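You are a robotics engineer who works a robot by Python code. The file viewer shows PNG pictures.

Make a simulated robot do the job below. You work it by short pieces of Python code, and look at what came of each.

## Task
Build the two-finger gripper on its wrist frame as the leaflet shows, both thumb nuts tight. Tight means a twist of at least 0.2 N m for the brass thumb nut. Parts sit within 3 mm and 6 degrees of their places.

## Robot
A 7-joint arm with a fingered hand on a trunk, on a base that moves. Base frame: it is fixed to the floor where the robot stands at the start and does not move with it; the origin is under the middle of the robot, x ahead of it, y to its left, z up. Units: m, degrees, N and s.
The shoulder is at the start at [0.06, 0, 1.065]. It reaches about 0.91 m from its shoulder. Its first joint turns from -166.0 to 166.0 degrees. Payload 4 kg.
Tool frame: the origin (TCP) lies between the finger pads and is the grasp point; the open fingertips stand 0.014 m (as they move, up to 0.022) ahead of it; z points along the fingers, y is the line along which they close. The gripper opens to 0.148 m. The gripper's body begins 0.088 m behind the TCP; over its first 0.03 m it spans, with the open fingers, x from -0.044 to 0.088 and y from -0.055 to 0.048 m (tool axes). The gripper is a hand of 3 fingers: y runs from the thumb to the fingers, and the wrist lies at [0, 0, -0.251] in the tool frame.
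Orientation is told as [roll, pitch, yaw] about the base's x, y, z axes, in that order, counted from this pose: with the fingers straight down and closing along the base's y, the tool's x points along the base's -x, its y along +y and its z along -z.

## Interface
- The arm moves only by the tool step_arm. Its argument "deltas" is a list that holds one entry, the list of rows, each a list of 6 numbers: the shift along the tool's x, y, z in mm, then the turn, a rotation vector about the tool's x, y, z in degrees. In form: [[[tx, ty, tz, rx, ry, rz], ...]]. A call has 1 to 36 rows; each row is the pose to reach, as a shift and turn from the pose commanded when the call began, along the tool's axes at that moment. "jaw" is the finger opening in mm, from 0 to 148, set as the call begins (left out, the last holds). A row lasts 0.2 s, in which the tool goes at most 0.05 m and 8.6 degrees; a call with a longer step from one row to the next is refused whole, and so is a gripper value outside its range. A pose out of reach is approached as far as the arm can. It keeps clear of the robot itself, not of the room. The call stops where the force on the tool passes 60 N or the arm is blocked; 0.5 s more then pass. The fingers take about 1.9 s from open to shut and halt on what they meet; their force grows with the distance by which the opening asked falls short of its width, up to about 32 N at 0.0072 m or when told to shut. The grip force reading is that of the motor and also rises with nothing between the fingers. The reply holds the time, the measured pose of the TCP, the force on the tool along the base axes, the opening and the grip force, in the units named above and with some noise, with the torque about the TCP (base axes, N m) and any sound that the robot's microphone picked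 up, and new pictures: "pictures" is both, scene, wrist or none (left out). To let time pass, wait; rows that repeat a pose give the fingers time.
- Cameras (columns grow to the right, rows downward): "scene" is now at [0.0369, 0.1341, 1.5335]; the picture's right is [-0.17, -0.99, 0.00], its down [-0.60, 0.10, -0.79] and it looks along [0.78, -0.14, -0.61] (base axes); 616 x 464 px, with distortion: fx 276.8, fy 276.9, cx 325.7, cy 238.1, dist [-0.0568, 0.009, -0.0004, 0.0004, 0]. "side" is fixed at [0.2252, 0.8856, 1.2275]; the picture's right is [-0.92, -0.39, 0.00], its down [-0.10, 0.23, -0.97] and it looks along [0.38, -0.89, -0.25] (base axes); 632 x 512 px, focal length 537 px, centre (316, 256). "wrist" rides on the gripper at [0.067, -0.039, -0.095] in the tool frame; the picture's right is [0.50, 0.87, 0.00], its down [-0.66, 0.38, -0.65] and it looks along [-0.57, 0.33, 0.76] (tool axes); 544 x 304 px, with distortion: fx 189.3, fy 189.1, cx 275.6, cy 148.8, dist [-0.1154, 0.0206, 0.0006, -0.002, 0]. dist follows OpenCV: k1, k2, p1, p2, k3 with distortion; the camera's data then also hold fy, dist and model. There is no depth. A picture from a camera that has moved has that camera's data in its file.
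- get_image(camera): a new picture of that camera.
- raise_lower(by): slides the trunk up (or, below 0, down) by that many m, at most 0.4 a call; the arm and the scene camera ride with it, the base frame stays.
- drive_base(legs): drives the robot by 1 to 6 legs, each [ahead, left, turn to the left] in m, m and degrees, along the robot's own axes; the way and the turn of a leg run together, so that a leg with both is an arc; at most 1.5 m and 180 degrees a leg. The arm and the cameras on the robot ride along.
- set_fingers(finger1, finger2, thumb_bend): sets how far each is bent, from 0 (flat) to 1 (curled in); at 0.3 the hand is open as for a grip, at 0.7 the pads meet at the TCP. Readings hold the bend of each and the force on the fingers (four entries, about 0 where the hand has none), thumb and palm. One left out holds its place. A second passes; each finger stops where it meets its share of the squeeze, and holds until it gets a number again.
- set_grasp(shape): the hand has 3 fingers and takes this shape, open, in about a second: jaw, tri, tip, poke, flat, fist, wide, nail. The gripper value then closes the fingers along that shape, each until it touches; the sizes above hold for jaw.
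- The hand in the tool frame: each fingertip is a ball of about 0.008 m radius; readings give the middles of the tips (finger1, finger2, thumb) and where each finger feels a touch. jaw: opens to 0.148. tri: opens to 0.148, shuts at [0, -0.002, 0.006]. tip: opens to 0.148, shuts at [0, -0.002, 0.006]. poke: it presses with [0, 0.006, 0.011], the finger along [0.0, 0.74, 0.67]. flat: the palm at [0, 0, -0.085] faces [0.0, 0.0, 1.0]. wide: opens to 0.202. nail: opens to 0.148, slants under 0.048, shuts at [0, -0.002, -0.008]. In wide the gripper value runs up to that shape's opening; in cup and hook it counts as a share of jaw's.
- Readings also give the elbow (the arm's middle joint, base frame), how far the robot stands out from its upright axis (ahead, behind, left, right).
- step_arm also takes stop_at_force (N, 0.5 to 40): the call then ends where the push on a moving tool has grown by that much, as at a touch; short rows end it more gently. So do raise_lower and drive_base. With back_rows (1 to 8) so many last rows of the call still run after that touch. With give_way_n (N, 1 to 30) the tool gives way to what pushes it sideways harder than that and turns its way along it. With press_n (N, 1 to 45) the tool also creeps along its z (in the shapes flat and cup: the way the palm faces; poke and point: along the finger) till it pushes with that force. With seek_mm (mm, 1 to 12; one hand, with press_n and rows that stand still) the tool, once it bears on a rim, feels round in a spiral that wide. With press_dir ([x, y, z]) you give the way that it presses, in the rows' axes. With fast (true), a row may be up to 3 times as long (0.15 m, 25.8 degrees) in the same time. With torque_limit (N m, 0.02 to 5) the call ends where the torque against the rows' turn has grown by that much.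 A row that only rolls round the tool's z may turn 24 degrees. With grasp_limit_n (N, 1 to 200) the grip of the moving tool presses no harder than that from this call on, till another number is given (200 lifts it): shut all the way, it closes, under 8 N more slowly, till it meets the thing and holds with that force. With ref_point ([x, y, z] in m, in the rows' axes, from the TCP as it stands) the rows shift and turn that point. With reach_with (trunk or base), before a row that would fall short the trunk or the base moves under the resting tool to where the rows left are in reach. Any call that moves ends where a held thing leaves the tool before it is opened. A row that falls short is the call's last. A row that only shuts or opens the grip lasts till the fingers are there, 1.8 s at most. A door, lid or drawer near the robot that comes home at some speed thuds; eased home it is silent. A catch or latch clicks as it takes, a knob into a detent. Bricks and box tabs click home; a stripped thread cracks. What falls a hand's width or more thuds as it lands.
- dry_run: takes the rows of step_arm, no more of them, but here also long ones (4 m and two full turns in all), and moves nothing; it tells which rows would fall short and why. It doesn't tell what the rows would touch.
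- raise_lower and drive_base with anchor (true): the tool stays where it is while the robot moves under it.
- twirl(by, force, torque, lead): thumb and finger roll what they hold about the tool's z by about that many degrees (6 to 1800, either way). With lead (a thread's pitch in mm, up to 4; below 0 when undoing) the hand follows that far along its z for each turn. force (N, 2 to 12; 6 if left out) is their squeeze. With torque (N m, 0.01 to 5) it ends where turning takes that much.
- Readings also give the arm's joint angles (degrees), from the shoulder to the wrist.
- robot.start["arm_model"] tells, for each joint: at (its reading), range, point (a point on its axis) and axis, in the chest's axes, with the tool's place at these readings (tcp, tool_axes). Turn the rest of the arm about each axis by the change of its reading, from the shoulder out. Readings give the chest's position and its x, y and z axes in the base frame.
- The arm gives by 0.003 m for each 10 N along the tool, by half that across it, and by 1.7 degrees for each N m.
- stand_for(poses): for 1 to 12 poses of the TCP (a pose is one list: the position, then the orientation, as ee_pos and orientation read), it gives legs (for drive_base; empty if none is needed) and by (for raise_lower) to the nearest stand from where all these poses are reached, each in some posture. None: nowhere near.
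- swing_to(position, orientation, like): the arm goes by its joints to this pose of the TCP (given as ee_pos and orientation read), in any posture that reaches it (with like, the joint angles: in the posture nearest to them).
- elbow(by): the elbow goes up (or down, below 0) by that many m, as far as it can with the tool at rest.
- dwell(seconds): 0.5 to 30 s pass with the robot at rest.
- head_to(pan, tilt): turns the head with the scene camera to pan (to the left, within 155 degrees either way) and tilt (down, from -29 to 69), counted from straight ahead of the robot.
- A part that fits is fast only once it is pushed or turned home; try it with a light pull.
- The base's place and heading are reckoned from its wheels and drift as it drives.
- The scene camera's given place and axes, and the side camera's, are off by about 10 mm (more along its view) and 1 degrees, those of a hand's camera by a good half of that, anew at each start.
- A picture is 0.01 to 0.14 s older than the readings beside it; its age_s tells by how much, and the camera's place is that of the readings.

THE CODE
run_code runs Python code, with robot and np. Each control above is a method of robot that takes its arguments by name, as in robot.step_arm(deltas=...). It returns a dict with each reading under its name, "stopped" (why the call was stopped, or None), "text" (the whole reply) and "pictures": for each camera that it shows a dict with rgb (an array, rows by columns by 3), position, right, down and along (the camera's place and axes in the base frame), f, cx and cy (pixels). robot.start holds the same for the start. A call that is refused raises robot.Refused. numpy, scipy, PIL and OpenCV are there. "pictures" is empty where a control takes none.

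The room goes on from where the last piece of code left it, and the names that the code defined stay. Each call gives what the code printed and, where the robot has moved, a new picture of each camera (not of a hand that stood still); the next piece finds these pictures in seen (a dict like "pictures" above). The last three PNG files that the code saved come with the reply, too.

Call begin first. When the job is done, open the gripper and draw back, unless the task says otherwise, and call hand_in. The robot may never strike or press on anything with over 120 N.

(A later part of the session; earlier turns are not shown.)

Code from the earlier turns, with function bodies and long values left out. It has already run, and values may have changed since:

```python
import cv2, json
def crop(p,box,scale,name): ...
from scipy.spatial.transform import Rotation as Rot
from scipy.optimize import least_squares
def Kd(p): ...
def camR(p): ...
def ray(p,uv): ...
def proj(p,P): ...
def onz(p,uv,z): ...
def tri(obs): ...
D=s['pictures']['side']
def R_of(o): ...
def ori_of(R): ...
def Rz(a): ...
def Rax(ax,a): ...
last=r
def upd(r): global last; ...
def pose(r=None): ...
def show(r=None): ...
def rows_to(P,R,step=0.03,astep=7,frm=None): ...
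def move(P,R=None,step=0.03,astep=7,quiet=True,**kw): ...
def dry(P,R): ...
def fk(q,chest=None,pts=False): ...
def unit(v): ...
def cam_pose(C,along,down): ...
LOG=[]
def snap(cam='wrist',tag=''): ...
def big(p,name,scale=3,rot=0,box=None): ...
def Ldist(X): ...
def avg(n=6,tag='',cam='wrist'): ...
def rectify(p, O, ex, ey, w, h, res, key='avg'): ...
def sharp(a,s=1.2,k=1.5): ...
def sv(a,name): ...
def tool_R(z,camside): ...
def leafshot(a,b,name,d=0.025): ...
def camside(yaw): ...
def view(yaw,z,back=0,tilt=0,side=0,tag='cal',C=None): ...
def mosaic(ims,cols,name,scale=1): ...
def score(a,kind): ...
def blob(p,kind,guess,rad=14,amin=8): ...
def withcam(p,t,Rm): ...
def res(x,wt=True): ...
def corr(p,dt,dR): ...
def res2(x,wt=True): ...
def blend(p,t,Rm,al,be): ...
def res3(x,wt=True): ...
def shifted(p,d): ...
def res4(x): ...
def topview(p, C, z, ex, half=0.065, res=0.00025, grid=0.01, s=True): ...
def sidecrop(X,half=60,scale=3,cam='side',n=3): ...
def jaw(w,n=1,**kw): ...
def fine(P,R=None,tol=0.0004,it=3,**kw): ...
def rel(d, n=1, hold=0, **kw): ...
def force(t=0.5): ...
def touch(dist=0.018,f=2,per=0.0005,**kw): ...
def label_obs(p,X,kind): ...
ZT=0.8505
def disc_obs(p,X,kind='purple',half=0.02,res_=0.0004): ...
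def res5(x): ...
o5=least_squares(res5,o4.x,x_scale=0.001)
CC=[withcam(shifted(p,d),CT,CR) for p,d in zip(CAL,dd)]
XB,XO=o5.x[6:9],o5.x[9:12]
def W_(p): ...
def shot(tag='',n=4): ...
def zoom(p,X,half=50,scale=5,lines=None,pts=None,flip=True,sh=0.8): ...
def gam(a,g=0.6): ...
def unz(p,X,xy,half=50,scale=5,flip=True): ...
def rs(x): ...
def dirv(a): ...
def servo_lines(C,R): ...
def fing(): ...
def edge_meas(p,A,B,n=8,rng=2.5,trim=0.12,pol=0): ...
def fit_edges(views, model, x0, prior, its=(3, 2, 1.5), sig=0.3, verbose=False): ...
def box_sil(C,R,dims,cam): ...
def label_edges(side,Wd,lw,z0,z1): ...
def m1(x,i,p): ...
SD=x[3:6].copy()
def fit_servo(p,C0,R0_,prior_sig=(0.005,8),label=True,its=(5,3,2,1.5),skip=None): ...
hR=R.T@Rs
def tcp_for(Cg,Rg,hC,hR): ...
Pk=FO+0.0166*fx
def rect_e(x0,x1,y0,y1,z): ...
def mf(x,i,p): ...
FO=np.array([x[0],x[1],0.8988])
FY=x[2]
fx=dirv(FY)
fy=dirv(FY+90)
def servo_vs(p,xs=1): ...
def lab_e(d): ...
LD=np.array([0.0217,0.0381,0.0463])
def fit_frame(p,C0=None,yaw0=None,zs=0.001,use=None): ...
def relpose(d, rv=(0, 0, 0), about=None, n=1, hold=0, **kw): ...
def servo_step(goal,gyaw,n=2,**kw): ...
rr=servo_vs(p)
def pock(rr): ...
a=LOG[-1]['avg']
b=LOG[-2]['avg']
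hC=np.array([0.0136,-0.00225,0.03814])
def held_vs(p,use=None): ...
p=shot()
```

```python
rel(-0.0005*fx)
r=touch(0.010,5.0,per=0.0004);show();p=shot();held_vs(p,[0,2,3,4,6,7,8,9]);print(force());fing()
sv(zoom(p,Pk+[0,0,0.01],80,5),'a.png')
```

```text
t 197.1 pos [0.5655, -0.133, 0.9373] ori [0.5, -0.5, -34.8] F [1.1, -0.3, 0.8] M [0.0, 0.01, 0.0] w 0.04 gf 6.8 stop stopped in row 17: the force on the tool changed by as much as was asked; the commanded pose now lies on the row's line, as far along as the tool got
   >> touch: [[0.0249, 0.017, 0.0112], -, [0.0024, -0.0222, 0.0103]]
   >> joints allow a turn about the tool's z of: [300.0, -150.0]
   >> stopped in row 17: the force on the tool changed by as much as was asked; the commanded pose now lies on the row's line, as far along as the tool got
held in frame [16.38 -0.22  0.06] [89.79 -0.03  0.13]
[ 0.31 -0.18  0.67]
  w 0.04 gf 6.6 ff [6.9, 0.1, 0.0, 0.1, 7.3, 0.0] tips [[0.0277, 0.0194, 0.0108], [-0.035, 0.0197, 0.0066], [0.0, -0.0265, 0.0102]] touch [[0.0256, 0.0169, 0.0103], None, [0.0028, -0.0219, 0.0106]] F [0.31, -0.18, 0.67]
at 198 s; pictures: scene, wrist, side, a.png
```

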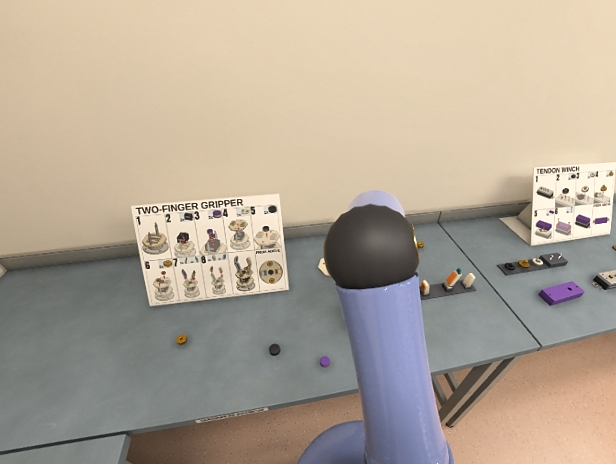

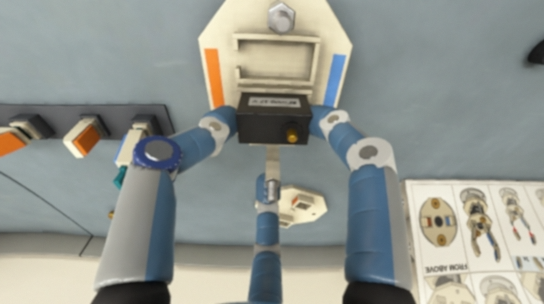

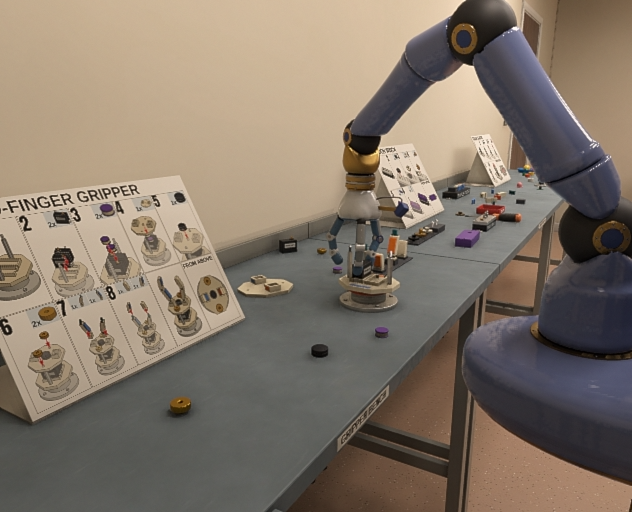

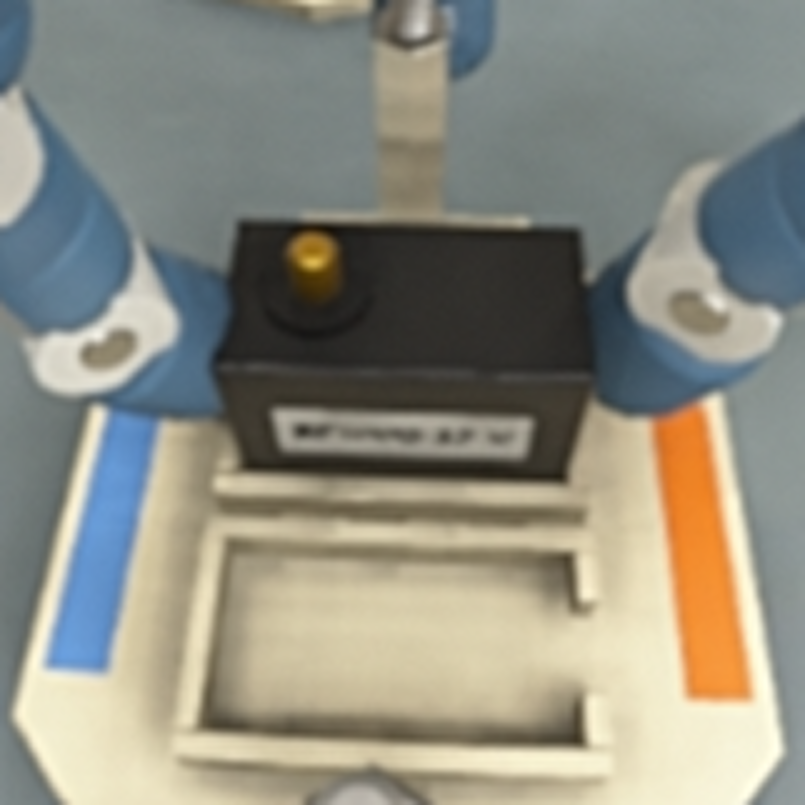

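```python
r=touch(0.004,7.0,per=0.0004);show();print(force());p=shot();held_vs(p,[0,2,3,4,6,7,8,9])
rel([0,0,0.0005]);print(force())
upd(robot.set_fingers(finger1=0.5,thumb_bend=0.5));fing()
p=shot();Cf,yf,_=fit_frame(p,use=[0,2,3,4,6,7,8,9])
C,Rs,E=fit_servo(p,Cf+0.0166*fx,Rz(yf+90),skip=lambda A,B:A[2]==0 and B[2]==0)
print(Rz(yf).T@(C-Cf)*1000,Rot.from_matrix(Rz(yf).T@Rs).as_euler('ZYX',degrees=True))
rel([0,0,0.1],10,stop_at_force=4);show()
sv(zoom(p,Pk+[0,0,0.01],80,5,E),'a.png')
```

```text
t 199.8 pos [0.5655, -0.1329, 0.9368] ori [0.5, -0.4, -34.8] F [0.2, 0.5, 2.7] M [0.05, 0.05, 0.01] w 0.04 gf 7.1 stop stopped in row 9: the force on the tool changed by as much as was asked; the commanded pose now lies on the row's line, as far along as the tool got
   >> touch: [[0.0256, 0.0174, 0.0109], -, [0.0028, -0.0228, 0.0098]]
   >> joints allow a turn about the tool's z of: [300.0, -150.0]
   >> stopped in row 9: the force on the tool changed by as much as was asked; the commanded pose now lies on the row's line, as far along as the tool got
[ 0.36 -0.98  2.09]
held in frame [16.22  0.6  -0.19] [89.75 -0.03  0.13]
[ 0.74 -1.08  0.73]
  w 0.0636 gf 0.0 ff [0.0, 0.0, 0.0, 0.0, 0.0, 0.0] tips [[0.0385, 0.0224, 0.0073], [-0.035, 0.0197, 0.0066], [0.0005, -0.0468, 0.0063]] touch None F [0.07, -0.11, 0.2]
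n 68 rms px 0.22045729909046147 sd [0.0001 0.     0.0002 0.3469 0.4293 0.332 ]
[17.5474 -0.1108  0.1039] [89.9085  0.483  -1.0258]
t 207.0 pos [0.5657, -0.1328, 1.0344] ori [0.5, -0.5, -34.8] F [-0.2, 0.6, 0.8] M [0.05, 0.0, 0.02] w 0.0633 gf 0.1 stop None
   >> joints allow a turn about the tool's z of: [300.0, -90.0]
at 207 s; pictures: scene, wrist, side, a.png
```

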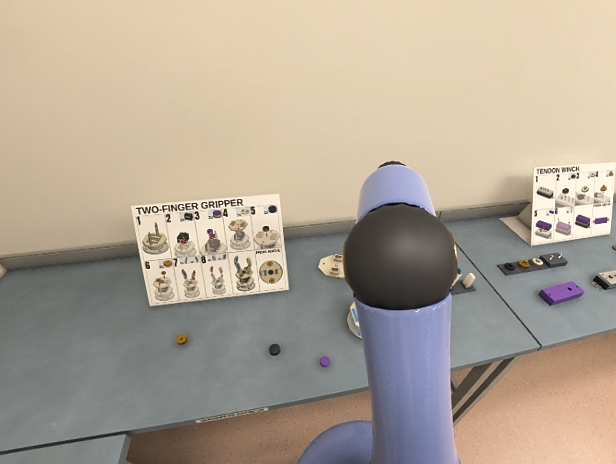

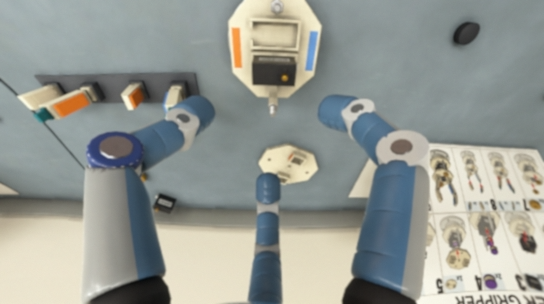

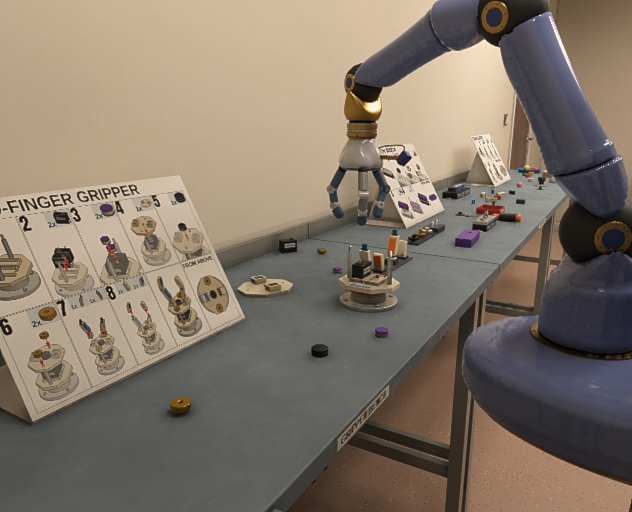

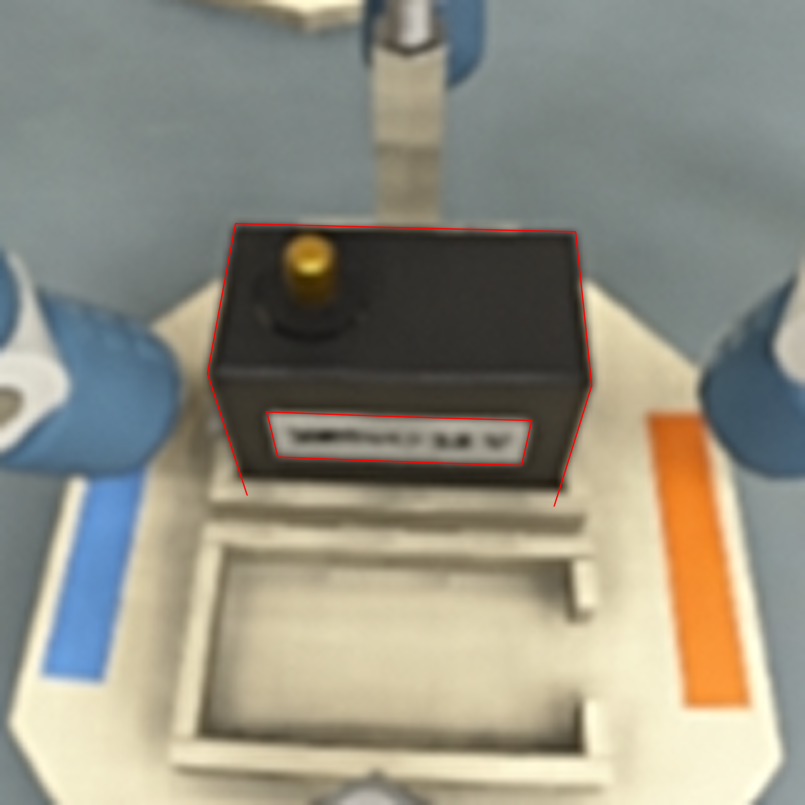

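```python
for n,obs in {'servo2':[(CC[2],(175,224)),(CC[3],(165,257)),(CC[5],(319,236))],'nut2':[(CC[2],(150,201)),(CC[3],(144,225)),(CC[5],(288,229)),(CC[6],(364,203))],'nut1':[(CC[0],(357,233)),(CC[3],(528,104)),(CC[4],(508,111))]}.items():
    X,e=tri(obs);print(n,X,e);globals()['X_'+n]=X
X5=o5.x[6:21].reshape(-1,3)
u=dirv(-9);v=dirv(81)
print('wall',[onz(CC[3],uv,ZT)@u for uv in((200,272),(320,273))],'edge',[onz(CC[9],uv,ZT)@u for uv in((150,168),(380,165))],[onz(CC[10],uv,ZT)@u for uv in((150,176),(380,174))])
pts=[(X5[2],(381,329.3)),(X5[3],(337,268.3)),(np.r_[X5[4][:2],0.857],(319.5,350.3)),(X_nut1,(180.5,405)),(X_nut2,(322,250.5)),(X_servo2,(288,246)),(XB,(360.2,286.2)),(np.array([0.6549,0.1847,0.868]),(242.5,340.5))]
def rsd(x): 
    q=corr(D,x[:3],Rot.from_rotvec(x[3:]).as_matrix());return np.r_[np.concatenate([proj(q,X)-uv for X,uv in pts])/0.7,x[:3]/0.012,x[3:]/0.02]
od=least_squares(rsd,np.zeros(6));print(od.x,od.fun[:16]*0.7)
DC=corr(D,od.x[:3],Rot.from_rotvec(od.x[3:]).as_matrix())
def D_(p): return corr(p,od.x[:3],Rot.from_rotvec(od.x[3:]).as_matrix())
c=np.array(last['chest position'])
for uv in[(462,357),(470,395),(500,425),(560,460)]:
    o_,d_=ray(DC,uv);t=((c-o_)[:2]@d_[:2])/(d_[:2]@d_[:2]);X=o_+t*d_;print(uv,np.linalg.norm((X-c)[:2]),X[2])
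print(c@u,c@v,X_servo2@u,X_servo2@v,X_nut2@u,X_nut2@v,FO@u,FO@v,last['stands out'])
```

```text
servo2 [ 0.8726 -0.4373  0.8698] [array([ 0.2, -0.3]), array([0.1, 0.2]), array([-0.2,  0.2])]
nut2 [ 0.7774 -0.4533  0.8618] [array([ 0.3, -0.3]), array([-0.1,  0.2]), array([-0.,  0.]), array([-0.1,  0.1])]
nut1 [0.6353 0.3835 0.855 ] [array([-0.2,  0.2]), array([-0.4, -0.2]), array([ 0.2, -0.1])]
wall [np.float64(1.0073139093927626), np.float64(1.0149233188387103)] edge [np.float64(0.374666078601444), np.float64(0.3849647587342632)] [np.float64(0.3742929805620089), np.float64(0.377481157516692)]
[-0.0069  0.001  -0.0165  0.0002  0.008  -0.0131] [ 0.0679  0.4194  0.3761  0.2244 -0.1347 -1.0425 -0.518   1.0824 -0.5478
  0.4358  0.434  -0.1932 -0.558   0.0459  0.9643 -1.0248]
(462, 357) 0.23575700325292143 0.8461204238795921
(470, 395) 0.21726859594971 0.7769439704619627
(500, 425) 0.1642927612252201 0.7249642679046062
(560, 460) 0.06519221825779051 0.6791353888150418
0.0770424682733542 0.03903265405207813 0.9302963365717981 -0.295394833649668 0.8387211488901106 -0.3261317271442801 0.5494969463336357 -0.03929069273919251 [0.577, 0.353, 0.324, 0.285]
at 207 s; pictures: none, as the robot has not moved
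```

```python
rel([0,0,0.03],2)
r=upd(robot.drive_base(legs=[[0,-0.2,0],[0.034,0,0]]));show()
c=np.array(last['chest position']);print(c@u,c@v,last['robot x, y, heading'])
upd(robot.set_grasp(shape='jaw'));jaw(76)
for b in(0.7,0.8,0.9,1.0):
    upd(robot.set_fingers(finger2=b));print(b,last['fingertips'])
```

```text
t 210.2 pos [0.5693, -0.3312, 1.0661] ori [0.6, -0.5, -34.5] F [0.2, -0.9, 0.0] M [0.05, -0.01, 0.02] w 0.0633 gf 0.0 stop None
0.11208165799426402 -0.15598702491315372 [0.0844, -0.1713, -9.2]
0.7 [[0.0392, 0.024, 0.0057], [-0.0156, 0.009, 0.0079], [0.0002, -0.0461, 0.0061]]
0.8 [[0.0392, 0.024, 0.0057], [0.0063, -0.0026, -0.0047], [0.0002, -0.0461, 0.0061]]
0.9 [[0.0392, 0.024, 0.0057], [0.0151, -0.0091, -0.027], [0.0002, -0.0461, 0.0061]]
1.0 [[0.0392, 0.024, 0.0057], [0.018, -0.011, -0.0429], [0.0002, -0.0461, 0.0061]]
at 217 s; pictures: scene, wrist, side
```

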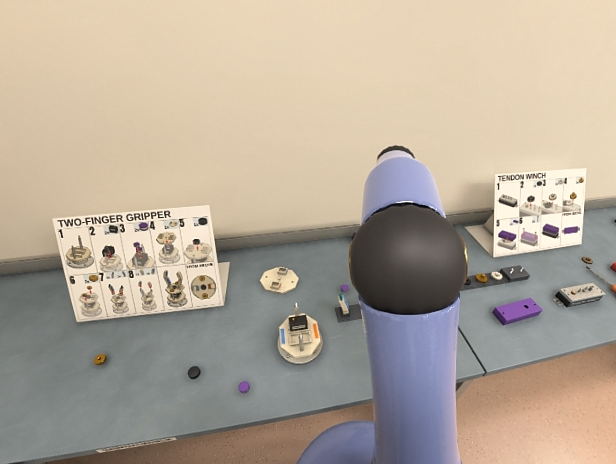

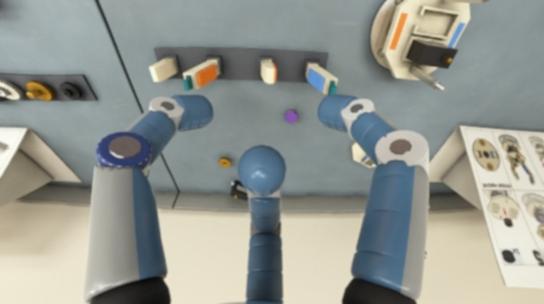

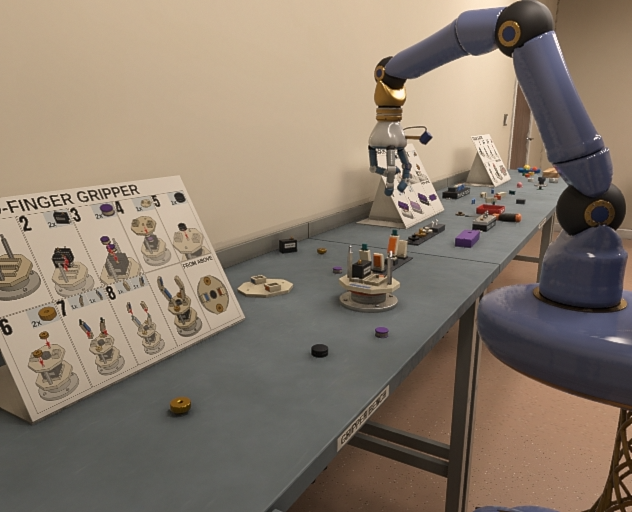

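```python
def tiltR(yaw,tdir,t): return Rax(np.cross(dirv(tdir),[0,0,1]),t)@R_of([0,0,yaw])
Rt=tiltR(-240,-30,28);print(Rt[:,2])
move([0.66,-0.36,1.05],[0,0,-140]);move([0.68,-0.36,1.03],[0,0,-240])
Pv=X_servo2+np.array([0,0,0.012])-0.06*Rt[:,2]
print(dry(Pv,Rt));print(dry(X_servo2+np.array([0,0,0.02])-0.015*dirv(-30),Rt))
move(Pv+[-0.02,0.01,0.03],Rt);move(Pv,Rt,quiet=False,step=0.01,stop_at_force=4);print(last['joint angles'],last['chest position'])
p=shot();sv(gam(zoom(p,X_servo2,60,6)),'a.png')
```

```text
[ 0.4066 -0.2347 -0.8829]
every row is in reach
fingertips at the last pose, as now bent (base frame): [[0.847, -0.469, 0.939], [0.846, -0.422, 0.983], [0.887, -0.401, 0.939]]
every row is in reach
fingertips at the last pose, as now bent (base frame): [[0.858, -0.475, 0.894], [0.857, -0.428, 0.938], [0.899, -0.407, 0.894]]
t 228.2 pos [0.8505, -0.4219, 0.9321] ori [-14.6, 24.0, 117.0] F [-0.2, 0.3, 0.0] M [-0.04, 0.01, 0.01] w 0.0638 gf 0.1 stop None
   >> joints allow a turn about the tool's z of: [60.0, -300.0]
[-13.1, 72.7, -68.1, 45.7, 66.3, 59.6, 111.3] [0.0859, -0.1712, 1.0653]
at 228 s; pictures: scene, wrist, side, a.png
```

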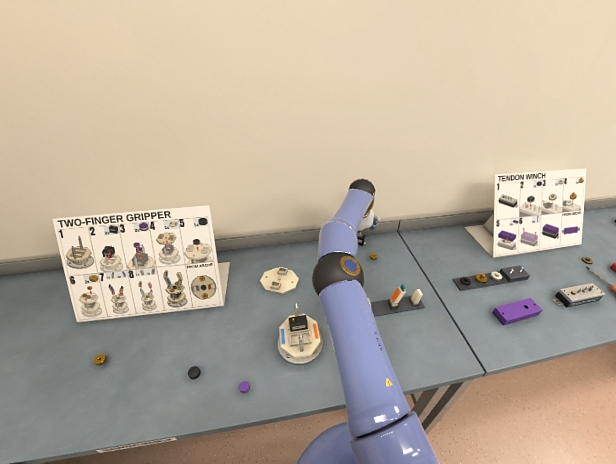

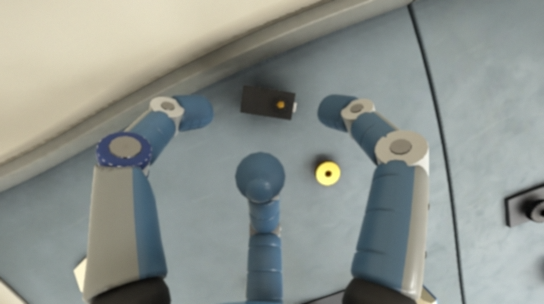

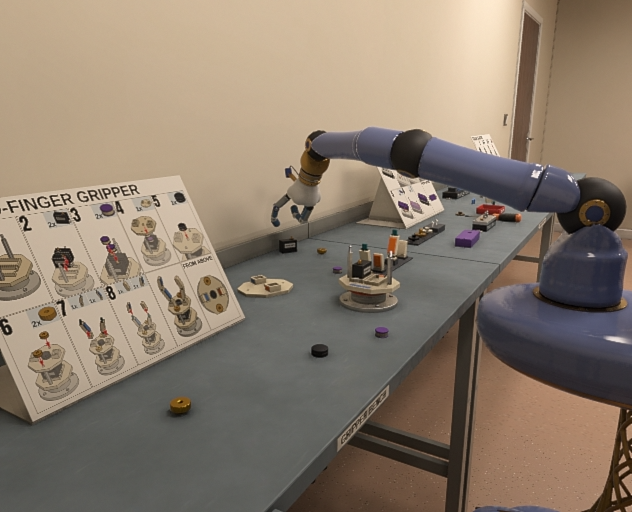

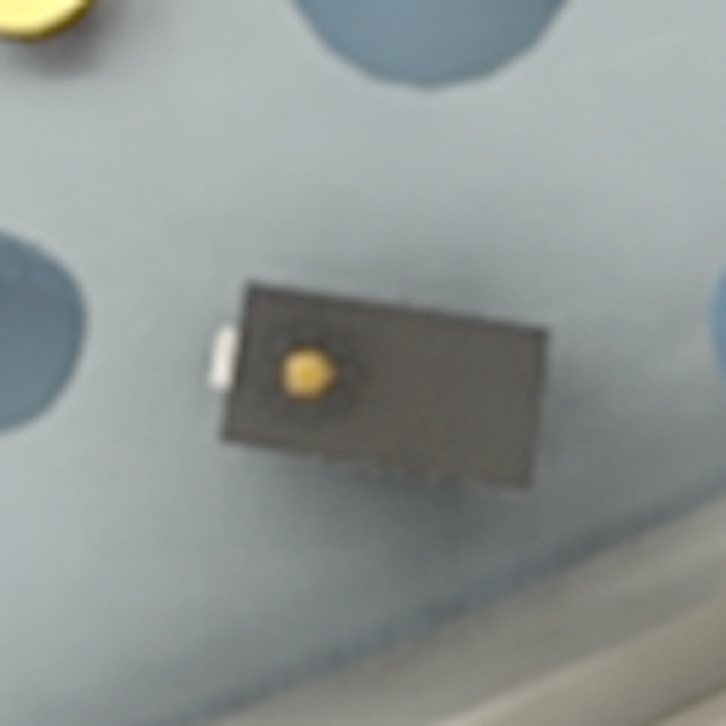

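```python
cs=[onz(p,unz(p,X_servo2,xy,60,6),ZT+0.0353) for xy in((248,280),(220,440),(552,328),(531,490))]
C0=np.mean(cs,0);C0[2]=ZT;dv=cs[0]+cs[1]-cs[2]-cs[3];a2=np.degrees(np.arctan2(dv[1],dv[0]));print(C0,a2,np.linalg.norm(dv)/2)
print('skirt',[onz(p,unz(p,X_servo2,xy,60,6),ZT)@u for xy in((260,712),(700,512))],C0@u)
def top_fit(p,C0,a):
    E=rect_e(-SD[0]/2,SD[0]/2,-SD[1]/2,SD[1]/2,SD[2])
    m=lambda x,i,p:[(C0+x[:3]+Rz(a+x[3])@A,C0+x[:3]+Rz(a+x[3])@B) for A,B in E]
    x=fit_edges([p],m,np.zeros(4),lambda x:np.r_[x[:2]/0.005,x[2]/0.001,x[3]/5]);return C0+x[:3],a+x[3],m(x,0,p)
S2,a2,E=top_fit(p,C0,a2);print(S2,a2)
Rt=tiltR(a2+90-210,a2+90,26)
pin=np.array([0.018*0.866,-0.018*0.5,0.006])
Pp=np.array([S2[0],S2[1],ZT+0.028])-Rt@pin;print(Pp,dry(Pp,Rt))
move(Pp+[0,0,0.025],Rt,step=0.01,stop_at_force=4);p=shot();S2,a2,E=top_fit(p,S2,a2);print(S2,a2)
P,R=pose();print('pinch',P+R@pin)
sv(gam(zoom(p,S2,100,4,E)),'a.png')
```

```text
[ 0.8765 -0.4361  0.8505] -129.17465096289658 0.044751736045843975
skirt [np.float64(0.9782253092795442), np.float64(0.9751769376514308)] 0.9339257326171754
[ 0.8764 -0.4363  0.8508] -128.75410795126643
[ 0.8617 -0.4245  0.876 ] every row is in reach
fingertips at the last pose, as now bent (base frame): [[0.854, -0.47, 0.882], [0.86, -0.424, 0.927], [0.904, -0.408, 0.882]]
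[ 0.877  -0.4355  0.8517] -128.6794092788799
pinch [ 0.8766 -0.4358  0.9046]
at 230 s; pictures: scene, wrist, side, a.png
```

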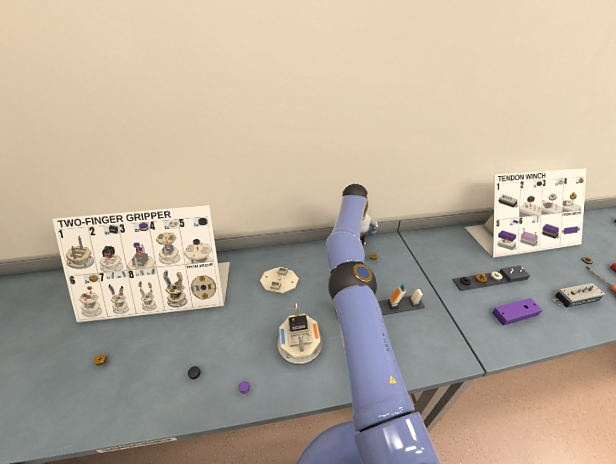

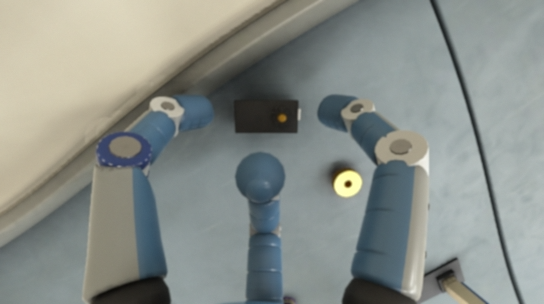

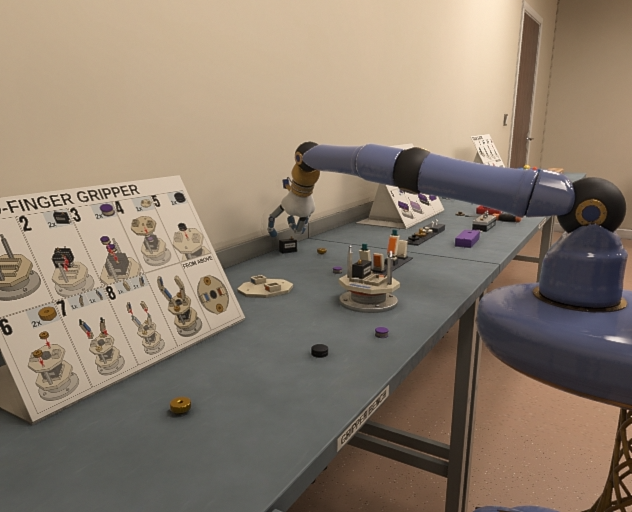

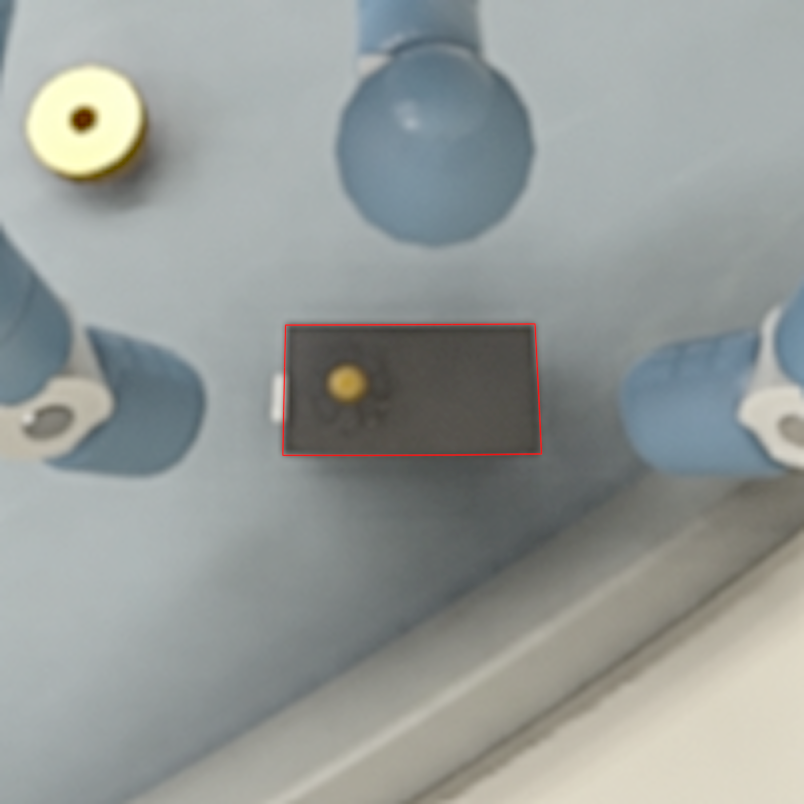

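```python
upd(robot.set_fingers(finger1=0.53,thumb_bend=0.525));fing()
rel([0,0,-0.012],4,stop_at_force=2);p=shot();S2,a2,E=top_fit(p,S2,a2);P,R=pose();d=np.array([S2[0],S2[1],S2[2]+0.029])-(P+R@pin);print(d)
rel(d,6,stop_at_force=2);show();p=shot();z1=gam(zoom(p,S2+[0,0,0.03],80,4))
upd(robot.step_arm(deltas=[[[0]*6]],grasp_limit_n=16))
upd(robot.set_fingers(finger1=0.66,thumb_bend=0.66));fing();p=shot()
mosaic([z1,gam(zoom(p,S2+[0,0,0.03],80,4))],2,'a.png')
```

```text
w 0.0509 gf 0.0 ff [0.0, 0.0, 0.0, 0.0, 0.0, 0.1] tips [[0.0337, 0.02, 0.0066], [0.0186, -0.0105, -0.046], [-0.0001, -0.0361, 0.0018]] touch None F [0.07, -0.23, -0.06]
[ 0.001  -0.0004 -0.0136]
t 234.1 pos [0.8614, -0.4231, 0.877] ori [-13.9, 22.4, 108.8] F [0.8, 0.1, 0.2] M [0.0, 0.0, 0.0] w 0.0457 gf 0.7 stop None
   >> touch: [[0.0311, 0.0136, 0.0054], -, [0.0028, -0.023, -0.0019]]
   >> joints allow a turn about the tool's z of: [40.0, -310.0]
  w 0.0433 gf 5.5 ff [4.6, 0.1, 0.0, 0.0, 5.5, 0.1] tips [[0.0351, 0.0212, 0.0081], [0.0186, -0.0105, -0.046], [0.0005, -0.0248, -0.0009]] touch [[0.0309, 0.0156, 0.0078], None, [0.0027, -0.0195, -0.0009]] F [0.35, 0.49, 3.0]
at 236 s; pictures: scene, wrist, side, a.png
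```

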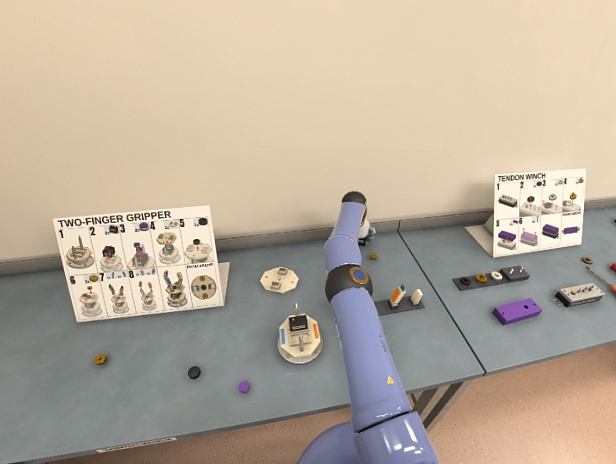

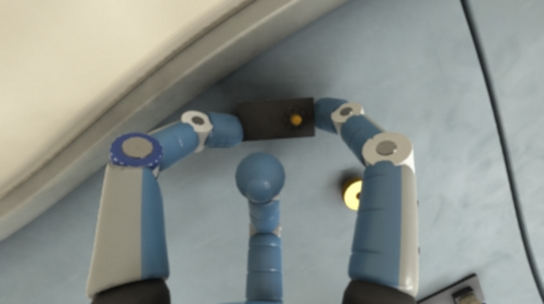

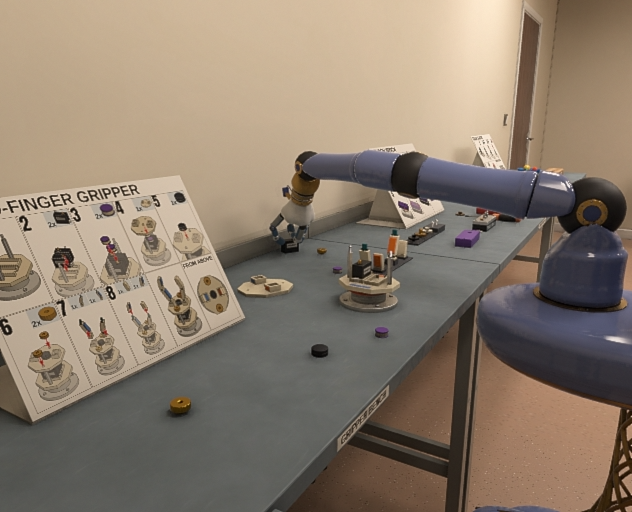

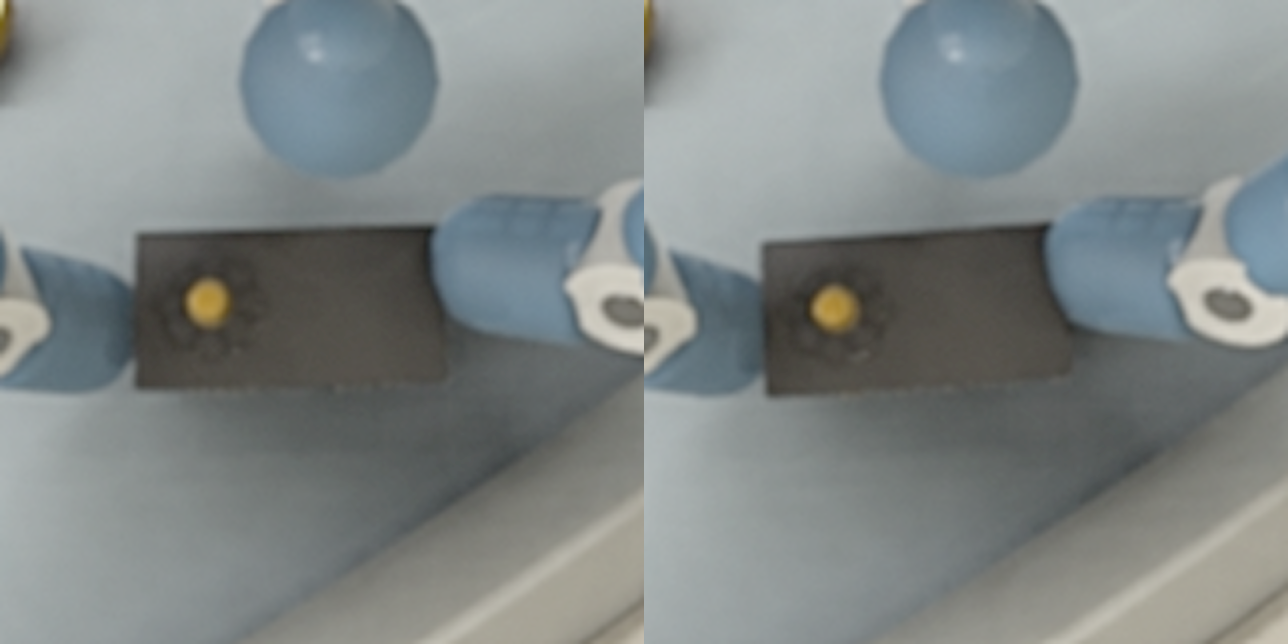

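```python
print(last['bend'])
upd(robot.set_fingers(finger1=0.52,thumb_bend=0.5));fing();print(last['bend'])
upd(robot.dwell(seconds=1));fing();print(last['bend'])
p=shot();S2,a2,E=top_fit(p,S2,a2+2);print(S2,a2);sv(gam(zoom(p,S2+[0,0,0.03],80,4,E)),'a.png')
```

```text
[0.52, 1.0, 0.57]
  w 0.0508 gf 0.0 ff [0.1, 0.0, 0.0, 0.1, 0.1, 0.0] tips [[0.0368, 0.0217, 0.0057], [0.0186, -0.0105, -0.046], [-0.0008, -0.033, -0.0027]] touch None F [0.07, 0.17, 1.23]
[0.52, 1.0, 0.43]
  w 0.0506 gf 0.0 ff [0.1, 0.0, 0.1, 0.0, 0.0, 0.0] tips [[0.0359, 0.0207, 0.0058], [0.0186, -0.0105, -0.046], [-0.0008, -0.033, -0.0027]] touch None F [-0.08, 0.15, 0.09]
[0.52, 1.0, 0.43]
[ 0.8771 -0.4337  0.852 ] -125.67655775253287
at 238 s; pictures: scene, wrist, side, a.png
```

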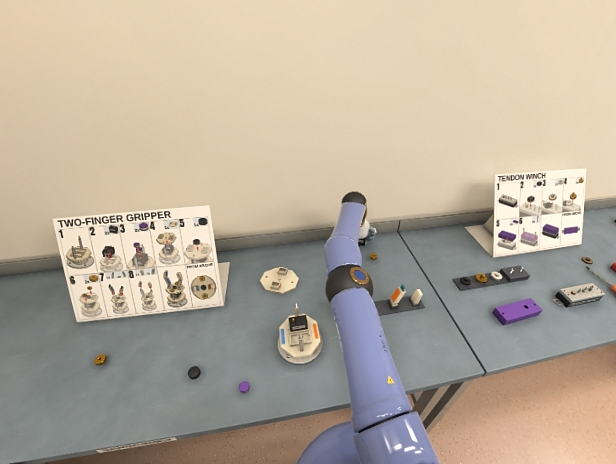

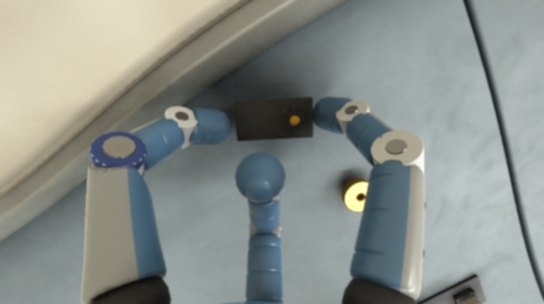

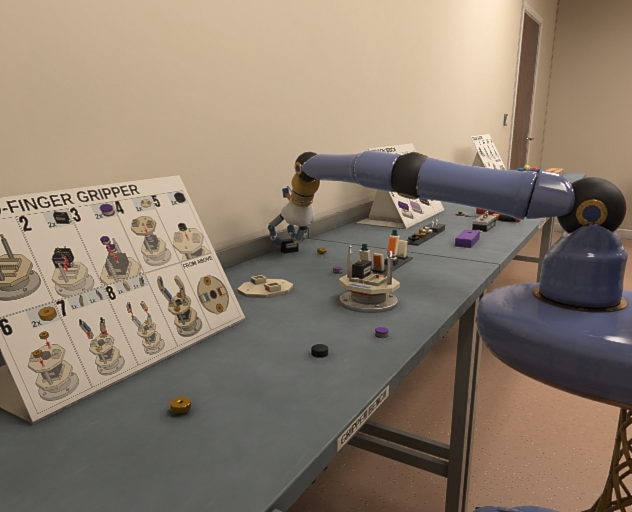

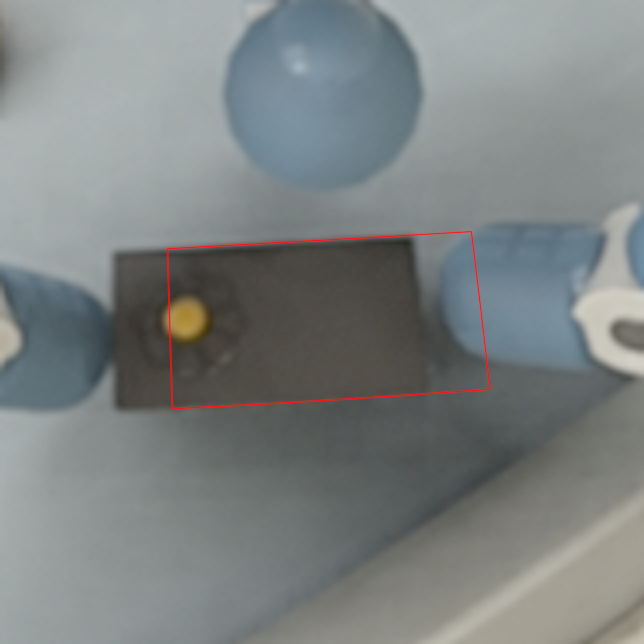

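```python
rel([0,0,0.02],5,stop_at_force=3);rel(-0.02*dirv(-30)+np.array([0,0,0.02]),3);show()
def sf(**k):
    upd(robot.set_fingers(**k));upd(robot.dwell(seconds=0.7));print(k,last['bend'],last['fingertips'],last['finger forces'])
print(last['fingertips'])
for b in(0.45,0.5,0.55,0.6,0.5,0.4): sf(thumb_bend=b)
sf(finger2=0.62)
for b in(0.45,0.5,0.55,0.6,0.5): sf(thumb_bend=b)
```

```text
t 240.1 pos [0.8476, -0.4146, 0.9165] ori [-13.9, 22.5, 108.6] F [-0.5, 0.1, -1.1] M [-0.02, 0.01, 0.01] w 0.0506 gf 0.1 stop None
   >> joints allow a turn about the tool's z of: [50.0, -310.0]
[[0.0359, 0.0207, 0.0058], [0.0186, -0.0105, -0.046], [-0.0008, -0.033, -0.0027]]
{'thumb_bend': 0.45} [0.52, 1.0, 0.42] [[0.0359, 0.0207, 0.0058], [0.0186, -0.0105, -0.046], [0.0004, -0.041, -0.002]] [0.0, 0.0, 0.1, 0.0, 0.1, 0.0]
{'thumb_bend': 0.5} [0.52, 1.0, 0.51] [[0.0359, 0.0207, 0.0058], [0.0186, -0.0105, -0.046], [0.0006, -0.0323, -0.0033]] [0.0, 0.0, 0.0, 0.0, 0.0, 0.0]
{'thumb_bend': 0.55} [0.52, 1.0, 0.56] [[0.0359, 0.0207, 0.0058], [0.0186, -0.0105, -0.046], [0.0003, -0.0248, -0.0041]] [0.1, 0.0, 0.0, 0.0, 0.1, 0.1]
{'thumb_bend': 0.6} [0.52, 1.0, 0.61] [[0.0359, 0.0207, 0.0058], [0.0186, -0.0105, -0.046], [0.0001, -0.0172, -0.0027]] [0.0, 0.1, 0.1, 0.0, 0.1, 0.0]
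{'thumb_bend': 0.5} [0.52, 1.0, 0.43] [[0.0359, 0.0207, 0.0058], [0.0186, -0.0105, -0.046], [-0.0003, -0.0335, -0.0033]] [0.1, 0.0, 0.1, 0.0, 0.1, 0.0]
{'thumb_bend': 0.4} [0.52, 1.0, 0.38] [[0.0359, 0.0207, 0.0058], [0.0186, -0.0105, -0.046], [-0.0005, -0.0505, -0.0002]] [0.0, 0.0, 0.0, 0.0, 0.1, 0.0]
{'finger2': 0.62} [0.52, 0.73, 0.4] [[0.0359, 0.0207, 0.0058], [-0.0087, 0.0052, -0.0055], [-0.0002, -0.0525, 0.0012]] [0.0, 0.0, 0.0, 0.0, 0.0, 0.0]
{'thumb_bend': 0.45} [0.52, 0.62, 0.45] [[0.0359, 0.0207, 0.0058], [-0.0205, 0.0124, 0.006], [-0.0005, -0.0541, 0.0057]] [0.0, 0.0, 0.0, 0.0, 0.1, 0.1]
{'thumb_bend': 0.5} [0.52, 0.62, 0.5] [[0.0359, 0.0207, 0.0058], [-0.0205, 0.0124, 0.006], [-0.0004, -0.0454, 0.0059]] [0.0, 0.1, 0.0, 0.0, 0.0, 0.1]
{'thumb_bend': 0.55} [0.52, 0.62, 0.55] [[0.0359, 0.0207, 0.0058], [-0.0205, 0.0124, 0.006], [0.0007, -0.037, 0.0064]] [0.1, 0.0, 0.0, 0.0, 0.1, 0.0]
{'thumb_bend': 0.6} [0.52, 0.62, 0.6] [[0.0359, 0.0207, 0.0058], [-0.0205, 0.0124, 0.006], [0.0002, -0.026, 0.0059]] [0.1, 0.0, 0.1, 0.0, 0.0, 0.1]
{'thumb_bend': 0.5} [0.52, 0.62, 0.5] [[0.0359, 0.0207, 0.0058], [-0.0205, 0.0124, 0.006], [0.0001, -0.0452, 0.0061]] [0.0, 0.0, 0.0, 0.0, 0.1, 0.1]
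at 260 s; pictures: scene, wrist, side
```

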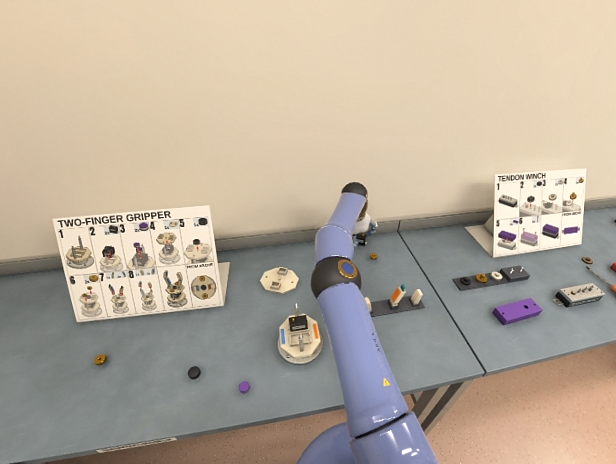

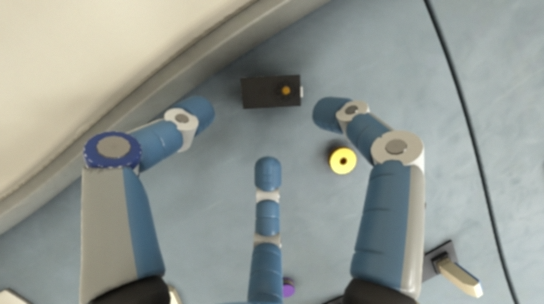

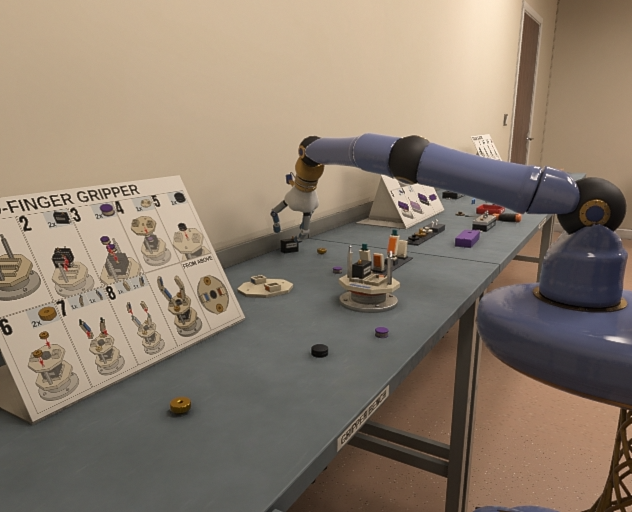

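```python
sf(finger1=0.52,finger2=0.66,thumb_bend=0.52)
p=shot()
cs=[onz(p,uv,ZT+0.0353) for uv in((299.5,74.5),(301,105.5),(240.5,77.5),(243,108.5))]
C0=np.mean(cs,0);C0[2]=ZT;dv=cs[0]+cs[1]-cs[2]-cs[3];a2=np.degrees(np.arctan2(dv[1],dv[0]))
S2,a2,E=top_fit(p,C0,a2);print(C0,S2,a2)
Rt=tiltR(a2+90-210,a2+90,24)
Pp=np.array([S2[0],S2[1],ZT+0.028])-Rt@pin;print(Pp,dry(Pp,Rt))
move(Pp+[0,0,0.022],Rt,step=0.01,stop_at_force=3);p=shot();S2,a2,E=top_fit(p,S2,a2);print(S2,a2)
z0=gam(zoom(p,S2+[0,0,0.03],80,3,E))
P,R=pose();d=np.array([S2[0],S2[1],S2[2]+0.029])-(P+R@pin);print(d)
rel([d[0],d[1],0]);rel([0,0,d[2]],8,stop_at_force=2);show();fing();p=shot();z1=gam(zoom(p,S2+[0,0,0.03],80,3))
if not last['stopped']:
    upd(robot.set_fingers(finger1=0.66,thumb_bend=0.66));fing();p=shot()
mosaic([z0,z1,gam(zoom(p,S2+[0,0,0.03],80,3))],3,'a.png')
```

```text
{'finger1': 0.52, 'finger2': 0.66, 'thumb_bend': 0.52} [0.52, 0.66, 0.52] [[0.0359, 0.0207, 0.0058], [-0.0137, 0.008, 0.0057], [0.0, -0.0412, 0.0058]] [0.1, 0.0, 0.1, 0.0, 0.0, 0.0]
[ 0.8741 -0.44    0.8505] [ 0.8741 -0.4396  0.8513] -125.46649794472648
[ 0.8588 -0.4287  0.8767] every row is in reach
fingertips at the last pose, as now bent (base frame): [[0.852, -0.471, 0.88], [0.846, -0.422, 0.865], [0.894, -0.413, 0.88]]
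[ 0.8745 -0.4395  0.85  ] -125.59778644375838
[ 0.0029 -0.0006 -0.0211]
t 266.3 pos [0.8591, -0.4301, 0.8782] ori [-12.9, 20.7, 111.9] F [-0.3, -0.6, -0.1] M [0.0, 0.0, 0.02] w 0.0571 gf 0.1 stop None
   >> joints allow a turn about the tool's z of: [40.0, -300.0]
  w 0.0571 gf 0.1 ff [0.0, 0.1, 0.1, 0.0, 0.1, 0.0] tips [[0.0359, 0.0207, 0.0058], [-0.0137, 0.008, 0.0057], [0.0, -0.0412, 0.0058]] touch None F [-0.3, -0.6, -0.1]
  w 0.0415 gf 10.0 ff [9.7, 0.0, 0.0, 0.0, 10.4, 0.0] tips [[0.0359, 0.0246, 0.0093], [-0.0137, 0.008, 0.0057], [0.0002, -0.0182, 0.0054]] touch [[0.0321, 0.0202, 0.0101], None, [0.0027, -0.0155, 0.0065]] F [0.12, 0.29, 1.19]
at 268 s; pictures: scene, wrist, side, a.png
```

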